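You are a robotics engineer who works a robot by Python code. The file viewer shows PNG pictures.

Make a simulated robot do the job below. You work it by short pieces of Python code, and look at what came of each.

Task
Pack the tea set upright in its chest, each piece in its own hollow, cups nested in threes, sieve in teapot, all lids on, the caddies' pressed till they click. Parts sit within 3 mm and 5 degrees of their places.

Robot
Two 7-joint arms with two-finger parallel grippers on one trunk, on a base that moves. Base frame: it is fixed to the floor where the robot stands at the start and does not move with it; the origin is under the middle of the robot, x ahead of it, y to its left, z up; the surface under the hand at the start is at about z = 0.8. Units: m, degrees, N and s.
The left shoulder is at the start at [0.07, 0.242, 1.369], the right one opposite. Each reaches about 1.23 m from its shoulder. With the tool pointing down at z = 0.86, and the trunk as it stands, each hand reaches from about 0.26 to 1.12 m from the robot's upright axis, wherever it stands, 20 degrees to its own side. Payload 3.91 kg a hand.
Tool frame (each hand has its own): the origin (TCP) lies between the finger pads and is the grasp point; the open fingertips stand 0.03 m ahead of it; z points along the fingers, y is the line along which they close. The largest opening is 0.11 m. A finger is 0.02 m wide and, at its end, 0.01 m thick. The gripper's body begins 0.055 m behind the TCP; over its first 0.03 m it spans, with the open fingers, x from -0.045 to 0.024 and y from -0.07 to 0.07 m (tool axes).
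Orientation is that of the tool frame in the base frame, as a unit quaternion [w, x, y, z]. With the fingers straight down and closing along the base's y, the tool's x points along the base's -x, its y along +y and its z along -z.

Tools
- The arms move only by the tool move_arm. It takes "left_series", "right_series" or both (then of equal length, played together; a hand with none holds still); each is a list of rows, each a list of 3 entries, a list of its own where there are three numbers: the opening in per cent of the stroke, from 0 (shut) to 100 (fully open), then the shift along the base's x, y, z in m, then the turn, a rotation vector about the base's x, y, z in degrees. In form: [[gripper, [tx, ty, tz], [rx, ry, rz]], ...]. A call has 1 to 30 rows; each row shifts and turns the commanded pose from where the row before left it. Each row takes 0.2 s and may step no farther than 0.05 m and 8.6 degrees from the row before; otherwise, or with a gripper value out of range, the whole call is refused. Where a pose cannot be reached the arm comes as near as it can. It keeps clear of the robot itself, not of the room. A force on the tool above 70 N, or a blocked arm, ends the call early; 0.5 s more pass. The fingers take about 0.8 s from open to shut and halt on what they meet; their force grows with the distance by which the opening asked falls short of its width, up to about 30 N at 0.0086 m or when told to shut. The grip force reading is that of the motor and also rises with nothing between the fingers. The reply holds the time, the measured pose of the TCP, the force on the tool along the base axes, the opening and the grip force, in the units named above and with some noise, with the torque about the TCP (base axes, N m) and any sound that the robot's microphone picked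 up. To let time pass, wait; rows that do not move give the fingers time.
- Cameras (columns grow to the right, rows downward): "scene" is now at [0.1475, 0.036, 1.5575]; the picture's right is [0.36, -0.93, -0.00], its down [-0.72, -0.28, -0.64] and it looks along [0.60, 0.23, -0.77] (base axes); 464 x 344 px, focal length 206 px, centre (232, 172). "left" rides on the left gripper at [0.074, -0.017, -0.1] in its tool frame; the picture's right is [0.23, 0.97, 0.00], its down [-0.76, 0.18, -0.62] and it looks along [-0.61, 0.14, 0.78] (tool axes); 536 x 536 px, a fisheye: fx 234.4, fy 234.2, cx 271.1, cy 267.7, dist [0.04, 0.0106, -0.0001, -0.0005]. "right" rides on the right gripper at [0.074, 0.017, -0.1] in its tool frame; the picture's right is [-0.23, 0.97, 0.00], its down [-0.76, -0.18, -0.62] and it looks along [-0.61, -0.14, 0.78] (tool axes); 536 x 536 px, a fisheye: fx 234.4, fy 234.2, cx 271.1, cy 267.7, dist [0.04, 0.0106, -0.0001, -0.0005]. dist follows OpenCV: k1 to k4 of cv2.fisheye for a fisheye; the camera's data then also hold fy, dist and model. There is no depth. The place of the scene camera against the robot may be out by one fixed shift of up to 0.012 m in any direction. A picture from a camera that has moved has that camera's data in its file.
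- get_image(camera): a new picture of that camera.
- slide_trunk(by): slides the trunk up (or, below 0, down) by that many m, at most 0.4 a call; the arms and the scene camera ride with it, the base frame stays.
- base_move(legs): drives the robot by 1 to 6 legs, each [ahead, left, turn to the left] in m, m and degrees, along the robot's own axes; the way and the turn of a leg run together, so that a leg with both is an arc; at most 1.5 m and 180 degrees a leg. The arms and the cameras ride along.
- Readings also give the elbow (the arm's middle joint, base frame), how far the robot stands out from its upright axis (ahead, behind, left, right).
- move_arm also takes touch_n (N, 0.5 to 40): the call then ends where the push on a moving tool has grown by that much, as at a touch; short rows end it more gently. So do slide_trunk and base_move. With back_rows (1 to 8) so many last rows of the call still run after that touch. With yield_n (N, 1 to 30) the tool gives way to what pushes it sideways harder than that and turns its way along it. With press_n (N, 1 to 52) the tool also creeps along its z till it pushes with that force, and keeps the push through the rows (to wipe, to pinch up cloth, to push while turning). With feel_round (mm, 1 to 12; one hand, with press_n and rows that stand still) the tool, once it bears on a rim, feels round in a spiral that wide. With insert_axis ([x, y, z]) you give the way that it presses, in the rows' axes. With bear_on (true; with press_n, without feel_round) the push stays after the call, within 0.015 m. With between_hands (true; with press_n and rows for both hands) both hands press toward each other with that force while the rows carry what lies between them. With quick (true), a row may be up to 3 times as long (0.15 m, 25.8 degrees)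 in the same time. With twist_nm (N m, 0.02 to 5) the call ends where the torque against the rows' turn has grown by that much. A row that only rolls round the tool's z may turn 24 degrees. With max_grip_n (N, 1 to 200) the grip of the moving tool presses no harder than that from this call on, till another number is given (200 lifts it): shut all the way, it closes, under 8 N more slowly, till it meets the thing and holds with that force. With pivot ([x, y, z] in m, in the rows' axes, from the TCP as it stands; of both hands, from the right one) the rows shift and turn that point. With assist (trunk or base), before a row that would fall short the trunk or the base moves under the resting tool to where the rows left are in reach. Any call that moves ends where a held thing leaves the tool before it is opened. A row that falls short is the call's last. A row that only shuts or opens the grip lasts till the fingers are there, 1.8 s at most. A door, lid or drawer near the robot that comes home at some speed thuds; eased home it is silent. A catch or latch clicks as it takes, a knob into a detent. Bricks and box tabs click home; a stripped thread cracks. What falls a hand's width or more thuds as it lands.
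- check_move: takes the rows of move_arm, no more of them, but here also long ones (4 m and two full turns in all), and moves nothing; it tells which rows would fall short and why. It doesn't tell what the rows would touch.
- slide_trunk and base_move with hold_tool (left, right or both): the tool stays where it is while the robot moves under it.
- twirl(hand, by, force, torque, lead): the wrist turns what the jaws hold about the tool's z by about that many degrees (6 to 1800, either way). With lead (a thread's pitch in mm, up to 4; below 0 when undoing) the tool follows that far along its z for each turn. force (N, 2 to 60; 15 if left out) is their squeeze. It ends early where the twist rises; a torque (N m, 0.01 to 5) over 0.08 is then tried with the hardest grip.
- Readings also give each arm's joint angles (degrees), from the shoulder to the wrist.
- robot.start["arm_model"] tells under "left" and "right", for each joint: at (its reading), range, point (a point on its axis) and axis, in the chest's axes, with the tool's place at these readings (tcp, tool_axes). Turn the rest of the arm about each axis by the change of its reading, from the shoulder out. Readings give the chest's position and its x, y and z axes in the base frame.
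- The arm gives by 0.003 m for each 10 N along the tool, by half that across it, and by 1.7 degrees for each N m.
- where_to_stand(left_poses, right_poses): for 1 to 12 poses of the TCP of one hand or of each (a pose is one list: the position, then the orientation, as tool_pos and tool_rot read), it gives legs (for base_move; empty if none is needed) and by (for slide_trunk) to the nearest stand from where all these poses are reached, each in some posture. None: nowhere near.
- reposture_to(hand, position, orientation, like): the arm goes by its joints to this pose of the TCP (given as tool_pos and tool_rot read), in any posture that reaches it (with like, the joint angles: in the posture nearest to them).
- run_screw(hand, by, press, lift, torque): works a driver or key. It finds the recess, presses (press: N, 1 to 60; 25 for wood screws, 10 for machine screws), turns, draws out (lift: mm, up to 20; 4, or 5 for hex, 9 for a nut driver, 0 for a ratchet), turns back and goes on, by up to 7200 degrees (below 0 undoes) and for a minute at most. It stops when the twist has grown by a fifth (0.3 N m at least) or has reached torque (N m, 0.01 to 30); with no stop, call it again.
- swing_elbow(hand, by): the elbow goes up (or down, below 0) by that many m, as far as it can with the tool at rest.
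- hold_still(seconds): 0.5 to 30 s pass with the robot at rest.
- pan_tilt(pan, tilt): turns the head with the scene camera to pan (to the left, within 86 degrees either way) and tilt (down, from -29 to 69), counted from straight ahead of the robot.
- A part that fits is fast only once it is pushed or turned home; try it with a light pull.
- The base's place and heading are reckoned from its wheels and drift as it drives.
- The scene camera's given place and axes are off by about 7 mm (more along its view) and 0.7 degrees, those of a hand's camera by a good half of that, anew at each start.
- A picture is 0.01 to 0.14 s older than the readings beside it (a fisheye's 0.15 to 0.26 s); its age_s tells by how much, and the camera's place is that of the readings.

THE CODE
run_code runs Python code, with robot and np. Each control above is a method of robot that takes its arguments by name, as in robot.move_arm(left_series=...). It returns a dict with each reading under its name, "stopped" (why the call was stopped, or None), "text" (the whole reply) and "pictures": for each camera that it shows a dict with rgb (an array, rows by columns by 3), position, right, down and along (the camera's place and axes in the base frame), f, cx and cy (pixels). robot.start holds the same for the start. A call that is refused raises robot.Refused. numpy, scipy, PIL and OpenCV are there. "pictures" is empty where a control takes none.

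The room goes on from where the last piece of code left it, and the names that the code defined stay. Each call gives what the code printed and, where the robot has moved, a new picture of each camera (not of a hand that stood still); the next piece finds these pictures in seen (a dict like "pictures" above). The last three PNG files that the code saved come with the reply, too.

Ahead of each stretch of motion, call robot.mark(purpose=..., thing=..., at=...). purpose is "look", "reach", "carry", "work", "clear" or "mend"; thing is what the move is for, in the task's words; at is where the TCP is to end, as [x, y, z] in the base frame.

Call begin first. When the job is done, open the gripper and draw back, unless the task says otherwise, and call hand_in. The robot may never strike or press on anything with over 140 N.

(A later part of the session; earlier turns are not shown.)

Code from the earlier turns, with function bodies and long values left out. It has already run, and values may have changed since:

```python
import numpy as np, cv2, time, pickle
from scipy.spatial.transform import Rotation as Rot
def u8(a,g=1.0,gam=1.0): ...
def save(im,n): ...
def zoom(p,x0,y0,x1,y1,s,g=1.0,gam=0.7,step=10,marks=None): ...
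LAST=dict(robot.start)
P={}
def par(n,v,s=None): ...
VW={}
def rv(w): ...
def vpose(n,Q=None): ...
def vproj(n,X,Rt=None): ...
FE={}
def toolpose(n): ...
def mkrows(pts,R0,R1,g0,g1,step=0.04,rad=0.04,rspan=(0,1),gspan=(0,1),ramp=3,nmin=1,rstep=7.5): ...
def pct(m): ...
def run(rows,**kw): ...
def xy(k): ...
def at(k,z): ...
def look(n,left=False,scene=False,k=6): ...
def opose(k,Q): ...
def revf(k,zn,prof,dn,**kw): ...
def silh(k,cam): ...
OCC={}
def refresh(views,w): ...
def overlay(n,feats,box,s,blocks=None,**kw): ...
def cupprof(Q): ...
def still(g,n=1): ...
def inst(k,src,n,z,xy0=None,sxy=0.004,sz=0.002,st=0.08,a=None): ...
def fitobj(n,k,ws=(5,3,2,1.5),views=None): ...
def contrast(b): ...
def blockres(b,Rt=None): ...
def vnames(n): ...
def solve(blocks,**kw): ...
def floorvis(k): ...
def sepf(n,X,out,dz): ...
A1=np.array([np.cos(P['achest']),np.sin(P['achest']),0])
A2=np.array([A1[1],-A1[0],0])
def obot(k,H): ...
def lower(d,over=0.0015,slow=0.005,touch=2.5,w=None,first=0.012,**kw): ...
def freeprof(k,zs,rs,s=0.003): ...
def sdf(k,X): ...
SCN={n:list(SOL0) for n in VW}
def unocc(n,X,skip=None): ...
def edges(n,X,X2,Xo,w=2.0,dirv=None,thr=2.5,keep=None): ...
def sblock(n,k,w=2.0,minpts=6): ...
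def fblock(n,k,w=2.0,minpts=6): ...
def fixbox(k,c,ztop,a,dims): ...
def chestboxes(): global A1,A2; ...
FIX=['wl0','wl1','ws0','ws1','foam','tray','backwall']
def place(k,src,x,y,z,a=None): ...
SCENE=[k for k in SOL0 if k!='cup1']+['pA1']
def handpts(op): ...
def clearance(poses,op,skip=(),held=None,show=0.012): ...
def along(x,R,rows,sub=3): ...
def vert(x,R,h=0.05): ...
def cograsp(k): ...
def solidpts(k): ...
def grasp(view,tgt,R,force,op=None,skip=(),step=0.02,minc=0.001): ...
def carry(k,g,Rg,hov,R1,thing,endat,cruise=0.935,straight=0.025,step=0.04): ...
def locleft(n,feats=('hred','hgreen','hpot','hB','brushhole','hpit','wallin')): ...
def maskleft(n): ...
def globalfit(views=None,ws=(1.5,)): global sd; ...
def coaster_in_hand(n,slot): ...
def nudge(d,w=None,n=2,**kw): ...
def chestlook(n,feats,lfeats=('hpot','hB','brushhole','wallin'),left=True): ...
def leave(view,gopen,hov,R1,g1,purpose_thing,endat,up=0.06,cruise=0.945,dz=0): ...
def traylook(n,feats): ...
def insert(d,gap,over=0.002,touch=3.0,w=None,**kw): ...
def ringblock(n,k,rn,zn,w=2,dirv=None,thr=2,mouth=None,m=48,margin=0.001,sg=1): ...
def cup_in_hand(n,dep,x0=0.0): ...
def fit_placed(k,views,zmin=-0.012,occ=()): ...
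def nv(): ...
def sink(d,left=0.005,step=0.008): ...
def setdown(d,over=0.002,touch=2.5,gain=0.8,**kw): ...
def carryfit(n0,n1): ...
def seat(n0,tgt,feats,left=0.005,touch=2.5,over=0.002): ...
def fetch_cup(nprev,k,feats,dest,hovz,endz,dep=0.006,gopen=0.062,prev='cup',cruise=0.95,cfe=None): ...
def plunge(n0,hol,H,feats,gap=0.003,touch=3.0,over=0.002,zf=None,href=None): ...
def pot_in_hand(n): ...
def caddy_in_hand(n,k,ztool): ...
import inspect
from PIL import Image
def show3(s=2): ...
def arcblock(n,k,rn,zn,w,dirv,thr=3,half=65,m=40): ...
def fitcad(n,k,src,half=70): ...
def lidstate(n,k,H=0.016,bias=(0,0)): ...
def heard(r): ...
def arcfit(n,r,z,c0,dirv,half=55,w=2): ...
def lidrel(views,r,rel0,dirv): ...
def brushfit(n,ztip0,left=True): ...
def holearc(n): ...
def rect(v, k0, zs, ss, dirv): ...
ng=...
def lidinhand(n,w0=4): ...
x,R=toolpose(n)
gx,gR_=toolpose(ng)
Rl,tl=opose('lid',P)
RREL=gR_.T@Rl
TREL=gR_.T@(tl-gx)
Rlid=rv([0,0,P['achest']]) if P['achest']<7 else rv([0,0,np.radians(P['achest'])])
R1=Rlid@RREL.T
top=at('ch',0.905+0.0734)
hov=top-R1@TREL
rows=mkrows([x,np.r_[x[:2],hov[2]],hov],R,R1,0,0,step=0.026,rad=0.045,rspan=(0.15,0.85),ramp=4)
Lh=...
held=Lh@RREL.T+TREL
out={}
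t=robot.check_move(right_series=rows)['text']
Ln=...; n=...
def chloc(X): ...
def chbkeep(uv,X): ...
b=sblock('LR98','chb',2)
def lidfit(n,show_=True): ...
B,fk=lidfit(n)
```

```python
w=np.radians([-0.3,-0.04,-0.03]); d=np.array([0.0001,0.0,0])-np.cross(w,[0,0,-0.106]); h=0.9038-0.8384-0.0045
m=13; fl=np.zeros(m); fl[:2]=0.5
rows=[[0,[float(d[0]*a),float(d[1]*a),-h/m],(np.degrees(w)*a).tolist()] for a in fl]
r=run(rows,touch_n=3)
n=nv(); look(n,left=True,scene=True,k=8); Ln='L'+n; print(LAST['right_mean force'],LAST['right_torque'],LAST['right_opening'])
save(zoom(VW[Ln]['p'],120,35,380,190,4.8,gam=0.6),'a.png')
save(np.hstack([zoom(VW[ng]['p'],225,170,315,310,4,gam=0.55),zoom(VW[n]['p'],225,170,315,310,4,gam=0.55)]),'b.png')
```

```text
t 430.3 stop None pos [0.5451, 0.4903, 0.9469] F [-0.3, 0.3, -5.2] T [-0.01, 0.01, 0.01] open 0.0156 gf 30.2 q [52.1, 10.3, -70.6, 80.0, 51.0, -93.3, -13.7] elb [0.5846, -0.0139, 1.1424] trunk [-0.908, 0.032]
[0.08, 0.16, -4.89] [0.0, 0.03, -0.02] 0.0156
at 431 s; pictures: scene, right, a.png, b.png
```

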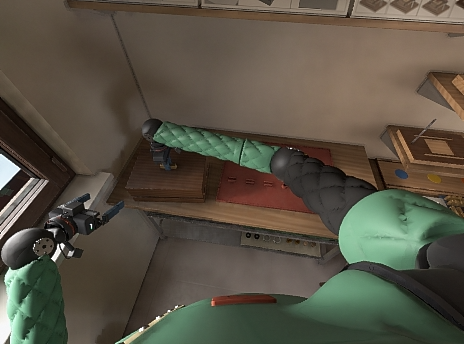

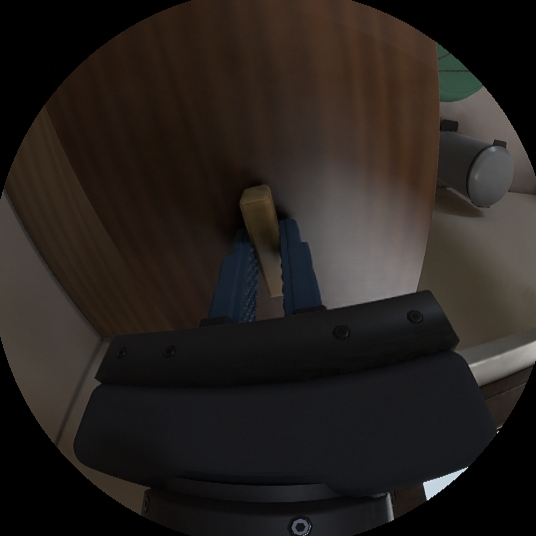

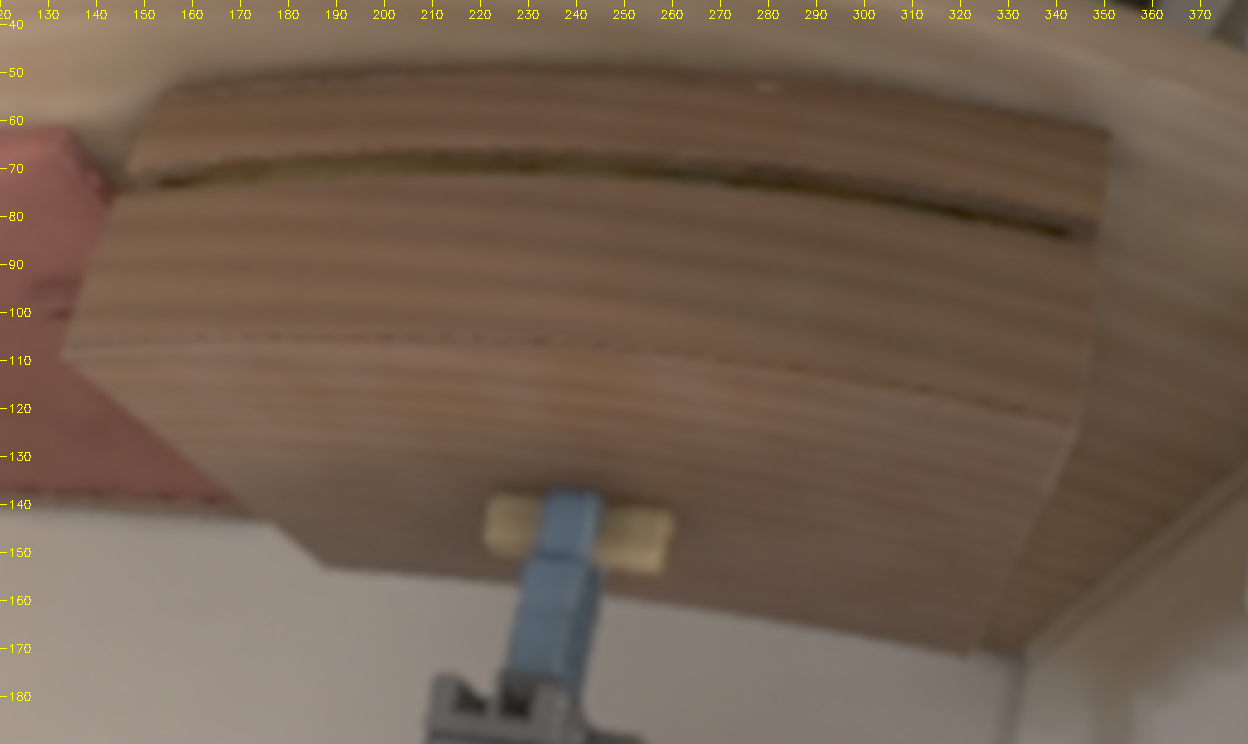

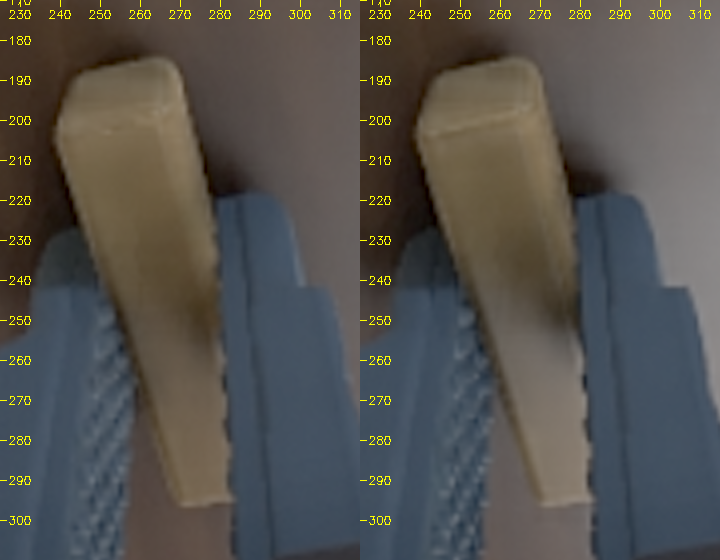

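```python
def regleft(Ln,ref):
    """carry the pose of an earlier left view over by the picture shift of fixed things near the chest"""
    a=np.log(VW[ref]['p']['rgb'].mean(2)+4).astype(np.float32); b=np.log(VW[Ln]['p']['rgb'].mean(2)+4).astype(np.float32)
    hp=lambda im:cv2.GaussianBlur(im,(0,0),0.8)-cv2.GaussianBlur(im,(0,0),4)
    a,b=hp(a),hp(b); out=[]
    for (x0,y0,x1,y1) in ((112,52,142,78),(143,44,175,63),(335,50,365,72),(280,0,380,40),(420,60,450,100),(150,5,270,25)):
        W=np.array([[1,0,x0],[0,1,y0]],np.float32)
        try: cc,W=cv2.findTransformECC(a[y0:y1,x0:x1].copy(),b,W,cv2.MOTION_TRANSLATION,(3,100,1e-6),None,1); out.append([W[0,2]-x0,W[1,2]-y0,cc])
        except Exception as e: out.append([np.nan]*3)
    out=np.array(out); print(np.round(out,2).tolist()); return np.nanmedian(out[:,:2],0)
def lidfit2(n,ref):
    Ln='L'+n; lidinhand(n); FE['hl'].update(inner=False,ds=0.004,thr=1.2)
    sh=regleft(Ln,ref); SCN[Ln]=['hl']; maskleft(Ln)
    X=np.array([np.r_[xy('ch'),0]+A1*a+A2*b+[0,0,z] for a in(-.16,0,.16) for b in(-.116,0,.116) for z in(.8,.9)]); uv=vproj(ref,X)+sh
    from scipy.optimize import least_squares
    def f(v):
        for i in range(6): P[f'{Ln}.{i}']=v[i]
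        return np.r_[(vproj(Ln,X)-uv).ravel(),(vpose(Ln)[1]-vpose(ref)[1])*300]
    s=least_squares(f,np.zeros(6),x_scale=1e-3,diff_step=None); f(s.x)
    OCC[(Ln,'chb')]=chbkeep; SCN[Ln]=[]; bc=sblock(Ln,'chb',2); rs=blockres(bc); print('chest ends res',[round(float(np.median(rs[m])),2) for m in (bc['uv'][:,0]<250,bc['uv'][:,0]>250)])
    def keep(uv,X):
        a,b=chloc(X); low=X[:,2]<P['hl.z']-0.06
        return ~low&~((np.abs(uv[:,0]-236)<22)&(b>0))
    OCC[(Ln,'hl')]=keep
    fk=np.array([P['hl.x'],P['hl.y'],P['hl.z'],P['hl.rx'],P['hl.ry'],P['hl.a']])
    par('hl.rx',fk[3],0.003); par('hl.ry',fk[4],0.003); par('hl.a',fk[5],0.004); par('hl.x',fk[0],0.0015); par('hl.y',fk[1],0.0015); par('hl.z',fk[2],0.0015)
    for w in (2.5,1.5,1.2):
        B=[sblock(Ln,'hl',w)]; s=solve(B,free=lambda q:q.split('.')[0]=='hl',verbose=(w==1.2),cov=True)
    for nm,v in (('arm',fk),('left',np.array([P['hl.x'],P['hl.y'],P['hl.z'],P['hl.rx'],P['hl.ry'],P['hl.a']]))):
        Rr=rv([v[3],v[4],0]); lip=v[:3]-Rr[:,2]*0.0734; d=lip[:2]-xy('ch')
        print(nm,'top',round(v[2],4),'lip z',round(lip[2],4),'off A1,A2',np.round([d@A1[:2]*1000,d@A2[:2]*1000],2),'tilt',np.degrees(v[3:5]).round(2),'yaw',round(np.degrees(v[5]-P['achest']),2))
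    print({q:round(float(v*1000),2) for q,v in s.items()})
    return B+[bc],fk
B,fk=lidfit2(n,'LR101')
B,fk=lidfit2(n,'LR98')
print([x_.get('right_tool_pos') for x_ in [VW[n]['p']['read']]])
save(overlay(Ln,['hl','chb'],(120,35,380,190),4.8,B,gam=0.6),'a.png')
```

```text
[[0.27, -0.09, 0.93], [-0.18, -0.02, 0.98], [-0.04, -0.06, 0.99], [0.03, -0.02, 1.0], [0.1, 0.02, 0.99], [0.04, -0.03, 1.0]]
chest ends res [0.14, 0.03]
n 196 med 0.087 rms<1.5 0.225 frac>1 0.01
arm top 0.9171 lip z 0.8437 off A1,A2 [-1.03  0.61] tilt [-0.39 -0.16] yaw -0.28
left top 0.9163 lip z 0.8429 off A1,A2 [ 0.6  -0.62] tilt [-0.21 -0.18] yaw -0.36
{'hl.x': 0.35, 'hl.y': 0.16, 'hl.z': 0.16, 'hl.a': 1.64, 'hl.rx': 1.01, 'hl.ry': 1.64}
[[-0.27, 0.12, 0.92], [-0.71, 0.09, 0.97], [-1.04, 0.12, 0.97], [-0.37, 0.14, 0.99], [-0.98, 0.17, 0.99], [-0.31, 0.25, 1.0]]
chest ends res [-0.07, 1.13]
n 195 med 0.089 rms<1.5 0.215 frac>1 0.01
arm top 0.9171 lip z 0.8437 off A1,A2 [-1.03  0.61] tilt [-0.39 -0.16] yaw -0.28
left top 0.9158 lip z 0.8424 off A1,A2 [-0.8   0.19] tilt [-0.1  -0.14] yaw -0.31
{'hl.x': 0.35, 'hl.y': 0.16, 'hl.z': 0.16, 'hl.a': 1.64, 'hl.rx': 1.02, 'hl.ry': 1.64}
[[0.545, 0.4903, 0.947]]
at 431 s; pictures: a.png
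```

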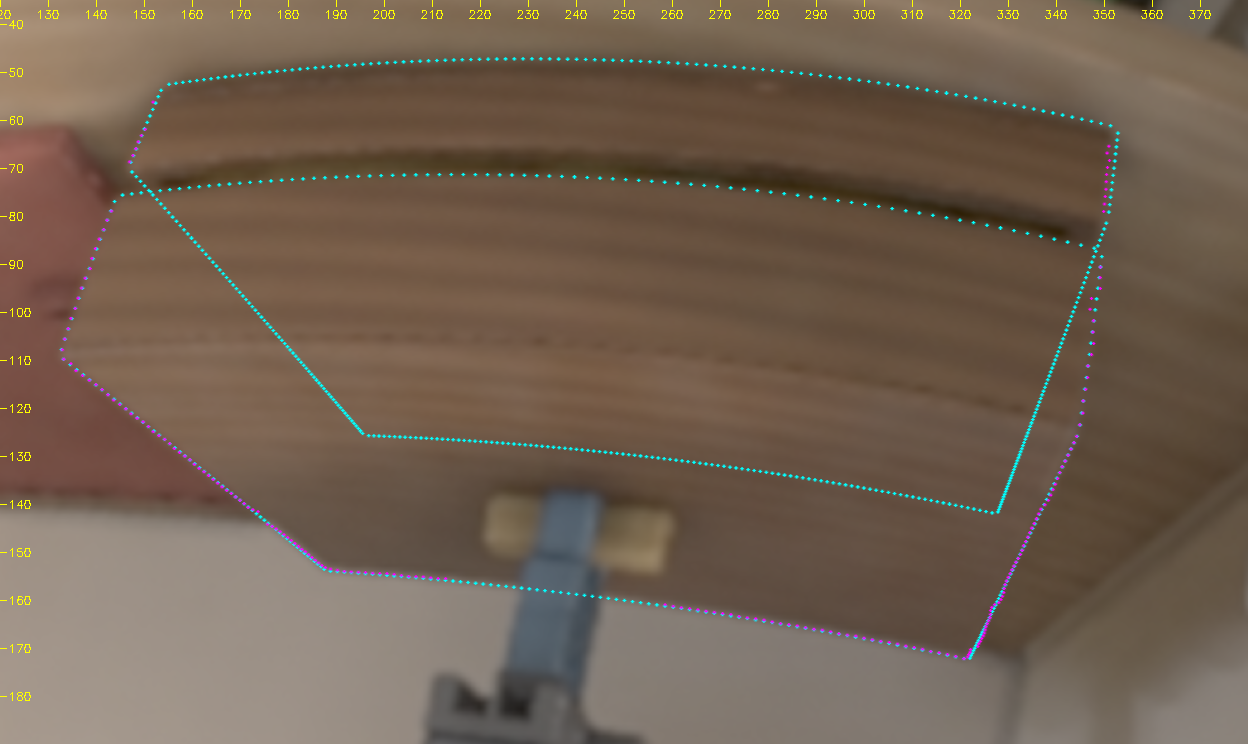

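```python
w=np.radians([0.18,0.14,0.27]); d=-0.0001*A1+0.0001*A2-np.cross(w,[0,0,-0.106])
rows=[[0,[float(d[0]),float(d[1]),-0.001],np.degrees(w).tolist()]]+[[0,[0,0,-0.0018],[0,0,0]] for i in range(9)]
z0=LAST['right_tool_pos'][2]
r=run(rows,touch_n=4.5)
n=nv(); look(n,left=True,scene=True,k=8); Ln='L'+n; print('down',z0-LAST['right_tool_pos'][2],LAST['right_mean force'],LAST['right_torque'],LAST['right_opening'])
B,fk=lidfit2(n,'LR101')
save(zoom(VW[Ln]['p'],120,35,380,190,4.8,gam=0.6),'a.png')
```

```text
t 433.3 stop stopped in row 10 (right hand): the force on the tool changed by as much as was asked; the commanded pose now lies on the row's line, as far along as the tool got pos [0.5451, 0.49, 0.9373] F [-0.5, 1.1, -2.8] T [0.34, 0.03, -0.04] open 0.0156 gf 29.3 q [51.6, 10.3, -70.8, 79.3, 50.7, -92.2, -14.5] elb [0.5844, -0.0146, 1.1353] trunk [-0.908, 0.032]
   >> stopped in row 10 (right hand): the force on the tool changed by as much as was asked; the commanded pose now lies on the row's line, as far along as the tool got
down 0.009399999999999964 [0.12, 0.36, -3.78] [-0.09, 0.11, 0.01] 0.0156
[[-0.01, -0.07, 0.94], [-0.24, 0.03, 0.99], [0.07, 0.03, 0.99], [0.03, -0.01, 1.0], [0.02, 0.01, 0.99], [0.01, 0.02, 1.0]]
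chest ends res [0.11, 0.29]
n 167 med 0.116 rms<1.5 0.416 frac>1 0.06
arm top 0.906 lip z 0.8326 off A1,A2 [0.27 0.88] tilt [0.09 0.08] yaw 0.25
left top 0.9056 lip z 0.8322 off A1,A2 [ 0.89 -0.97] tilt [0.12 0.04] yaw 0.08
{'hl.x': 0.43, 'hl.y': 0.17, 'hl.z': 0.21, 'hl.a': 2.17, 'hl.rx': 1.39, 'hl.ry': 1.8}
at 434 s; pictures: scene, right, a.png
```

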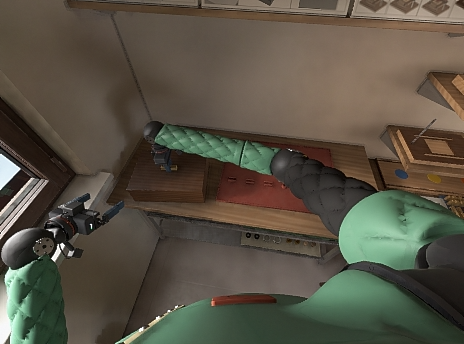

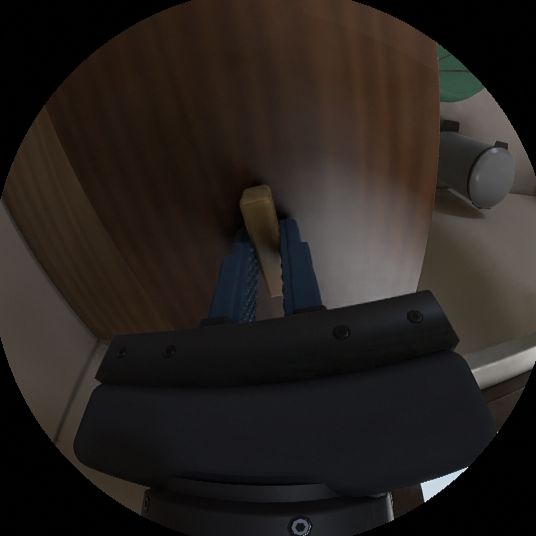

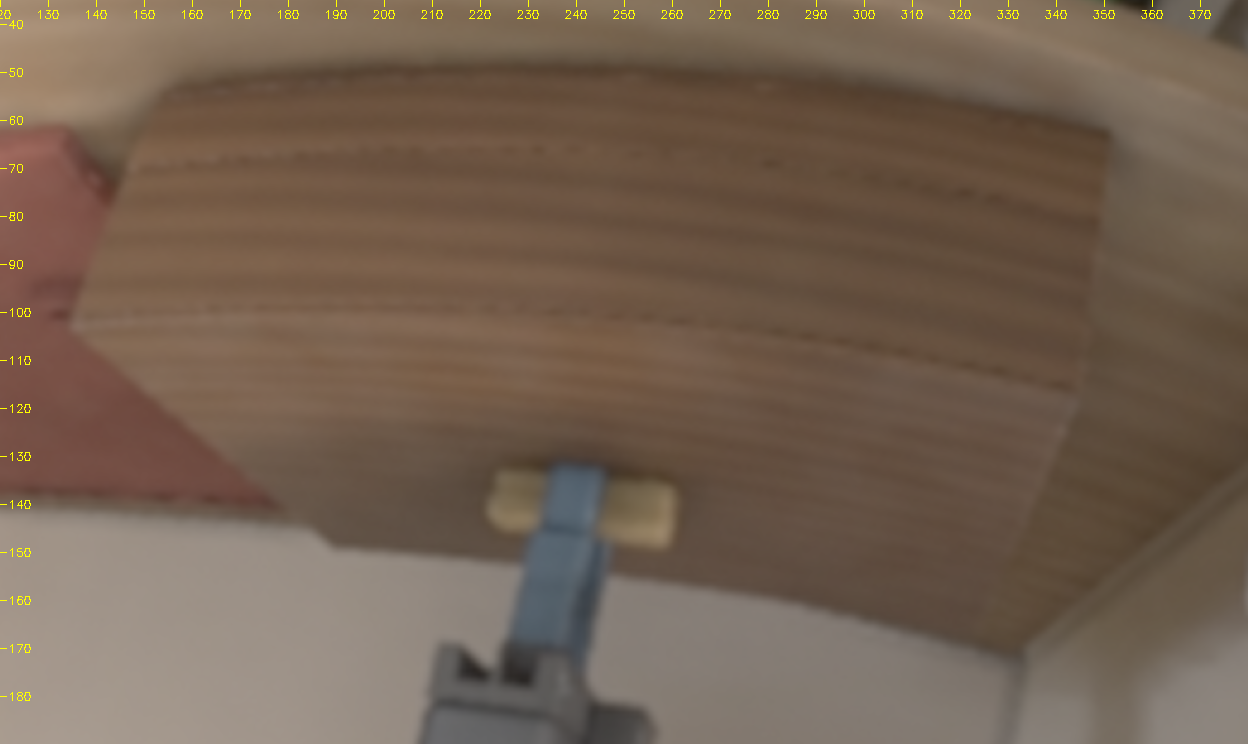

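```python
z0=LAST['right_tool_pos'][2]
r=run([[0,[0,0,-0.0014],[0,0,0]] for i in range(3)])
n=nv(); look(n,left=True,scene=True,k=8); Ln='L'+n; print('down',z0-LAST['right_tool_pos'][2],LAST['right_mean force'],LAST['right_torque'],LAST['right_opening'])
B,fk=lidfit2(n,'LR101')
save(overlay(Ln,['chb'],(120,35,380,190),4.8,B,gam=0.6),'a.png')
```

```text
t 434.6 stop None pos [0.5451, 0.4901, 0.9376] F [-2.5, -2.0, 5.0] T [0.02, -0.02, -0.1] open 0.0156 gf 29.8 q [51.6, 10.2, -70.8, 79.1, 50.7, -92.1, -14.7] elb [0.5831, -0.0134, 1.1375] trunk [-0.908, 0.032]
down 0.0 [-2.26, -2.31, 5.66] [-0.12, -0.07, -0.08] 0.0156
[[-0.11, 0.05, 0.93], [-0.13, 0.06, 0.98], [-0.29, 0.26, 0.99], [-0.05, 0.06, 1.0], [-0.06, 0.08, 0.99], [-0.08, 0.11, 1.0]]
chest ends res [0.17, 0.19]
n 165 med 0.114 rms<1.5 0.372 frac>1 0.055
arm top 0.9059 lip z 0.8325 off A1,A2 [0.74 0.78] tilt [0.12 0.1 ] yaw 0.24
left top 0.9054 lip z 0.832 off A1,A2 [ 0.87 -0.69] tilt [0.12 0.06] yaw 0.0
{'hl.x': 0.43, 'hl.y': 0.17, 'hl.z': 0.21, 'hl.a': 2.11, 'hl.rx': 1.4, 'hl.ry': 1.78}
at 435 s; pictures: scene, a.png
```

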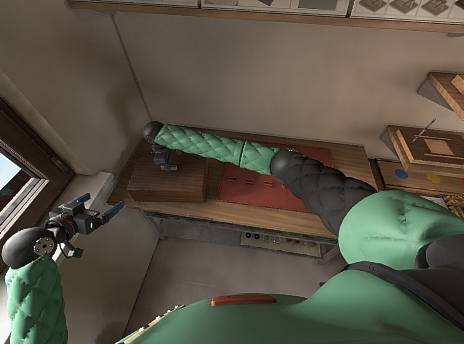

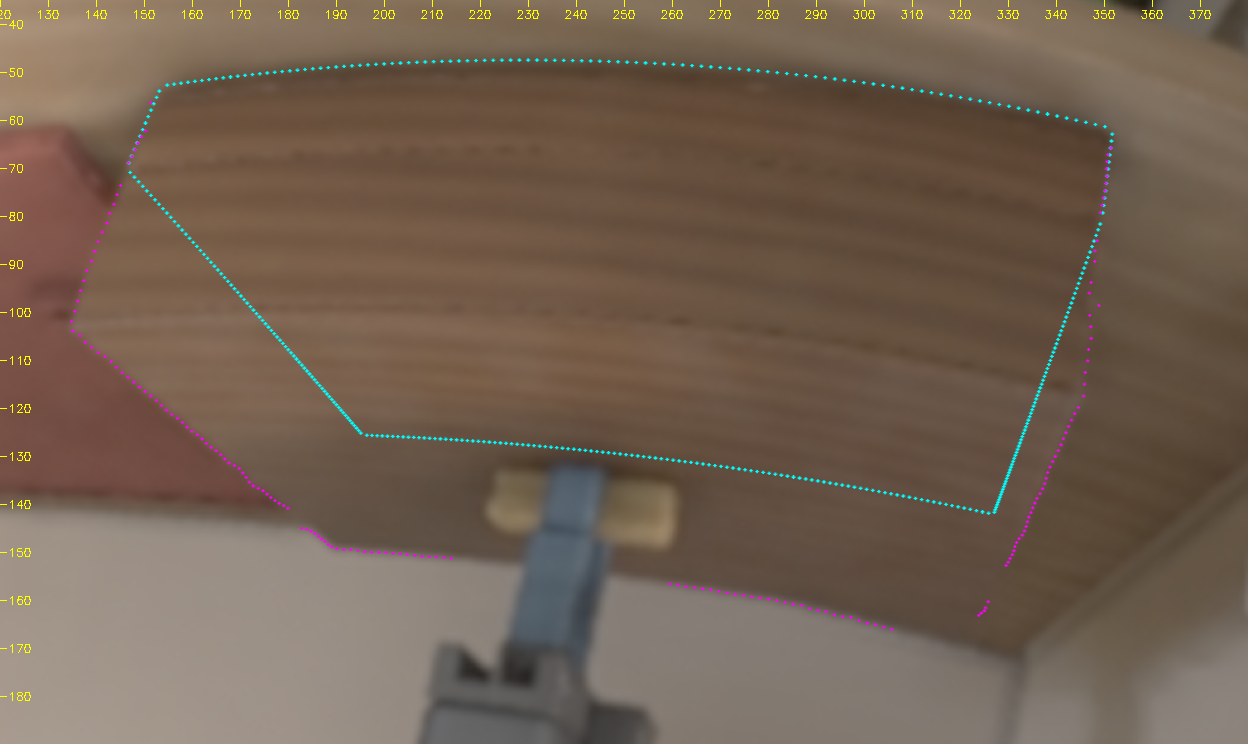

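```python
x,R=toolpose(n); end=np.r_[xy('ch'),0]-0.25*A1-0.15*A2+[0,0,1.03]
rows=mkrows([x,np.r_[x[:2],1.03],end],R,R,pct(0.05),pct(0.05),step=0.04,rad=0.055)
t=robot.check_move(right_series=rows)['text']; print(len(rows),t)
if t=='every row is in reach':
    robot.mark(purpose='clear',thing='chest lid',at=end.tolist())
    r=run([[pct(0.05),[0,0,0.002],[0,0,0]],[pct(0.05),[0,0,0],[0,0,0]]])
    r=run(rows)
    n=nv(); look(n,left=True,scene=True,k=8); Ln='L'+n
    im=Image.fromarray(u8(VW[n]['p']['rgb'],1,0.6)).resize((1072,1072),Image.LANCZOS); im.save('a.png')
    save(zoom(VW[Ln]['p'],20,25,380,190,3.5,gam=0.6),'b.png')
    save(zoom(SC,100,110,360,230,4.6,gam=0.7),'c.png')
```

```text
13 every row is in reach
t 435.9 stop None pos [0.5439, 0.4897, 0.9365] F [1.2, 1.6, 1.8] T [0.08, -0.05, -0.02] open 0.0501 gf 0.7 q [51.5, 10.2, -70.8, 79.1, 50.6, -92.0, -14.7] elb [0.5831, -0.0134, 1.1375] trunk [-0.908, 0.032]
t 439.7 stop None pos [0.5029, 0.2025, 1.0278] F [0.0, -0.1, 0.0] T [-0.01, 0.01, -0.02] open 0.0498 gf 0.0 q [43.0, 37.6, -66.4, 122.2, 54.9, -101.4, -3.1] elb [0.637, -0.274, 1.1436] trunk [-0.908, 0.032]
at 440 s; pictures: scene, right, a.png, b.png, c.png
```

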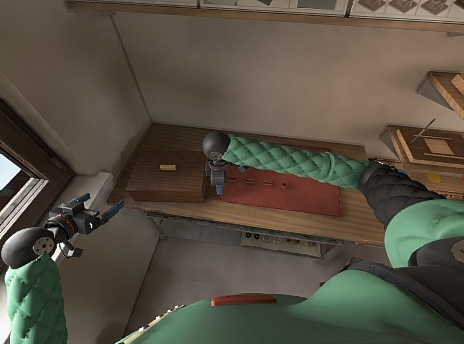

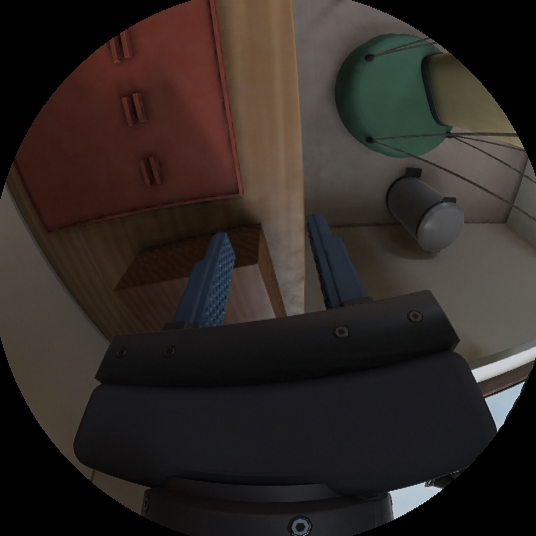

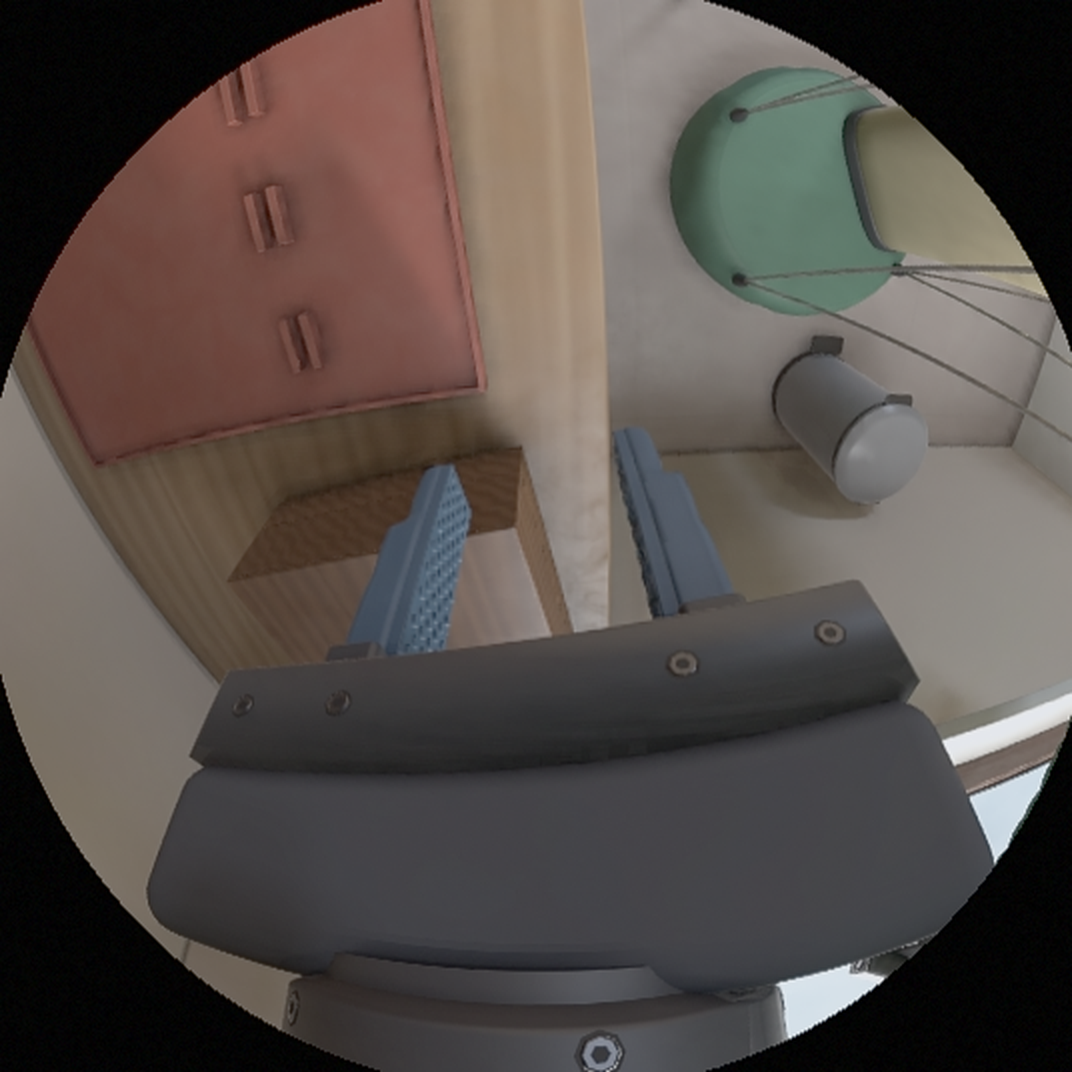

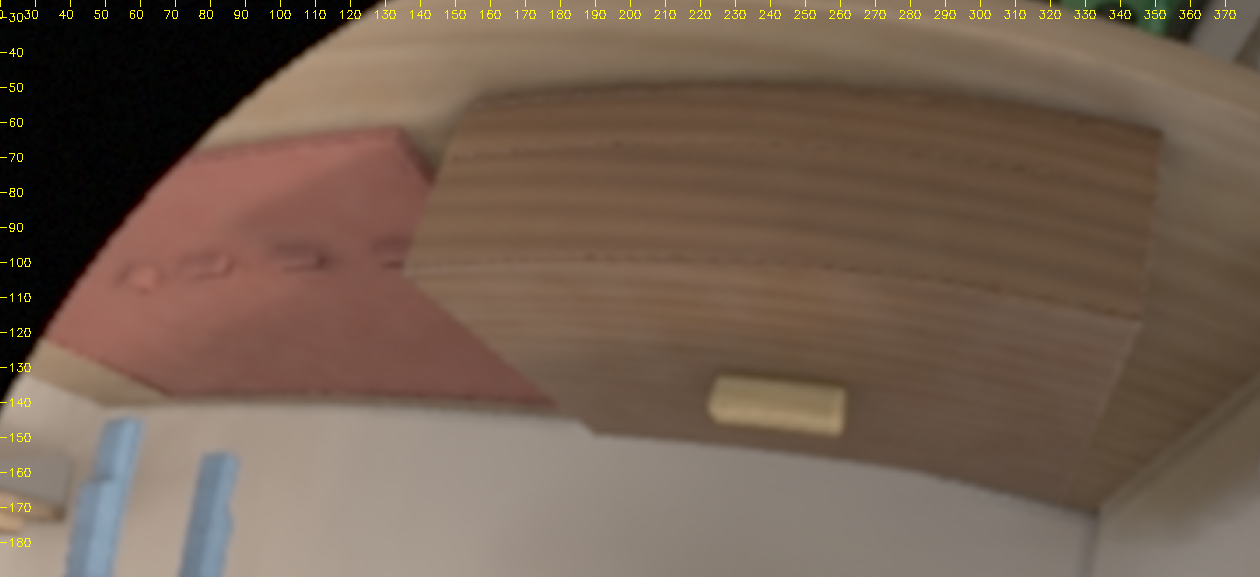

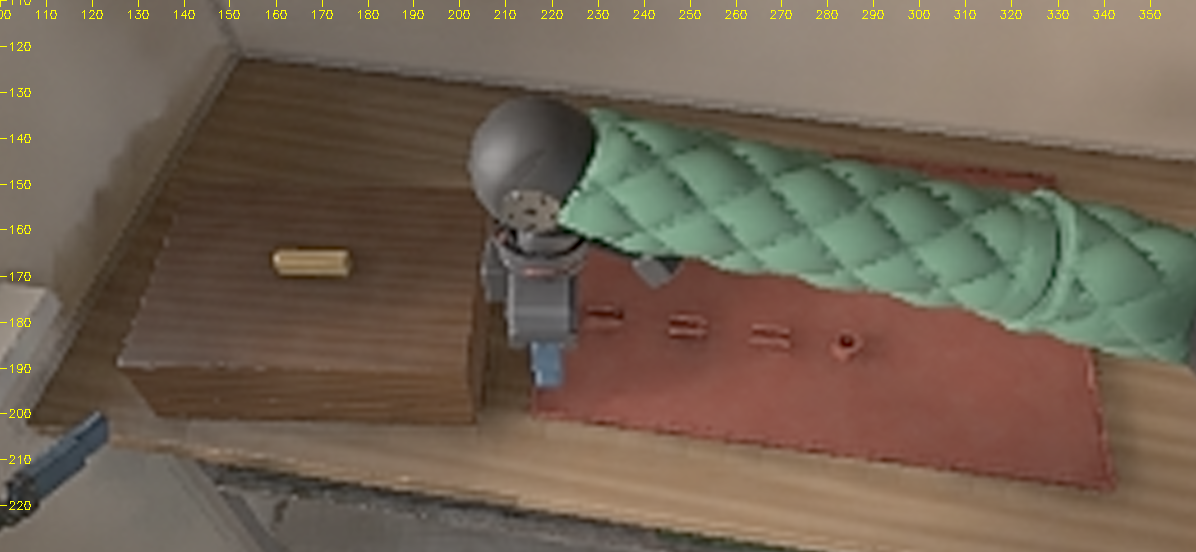

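Request:
hand_in()

```text
Handed in.
```

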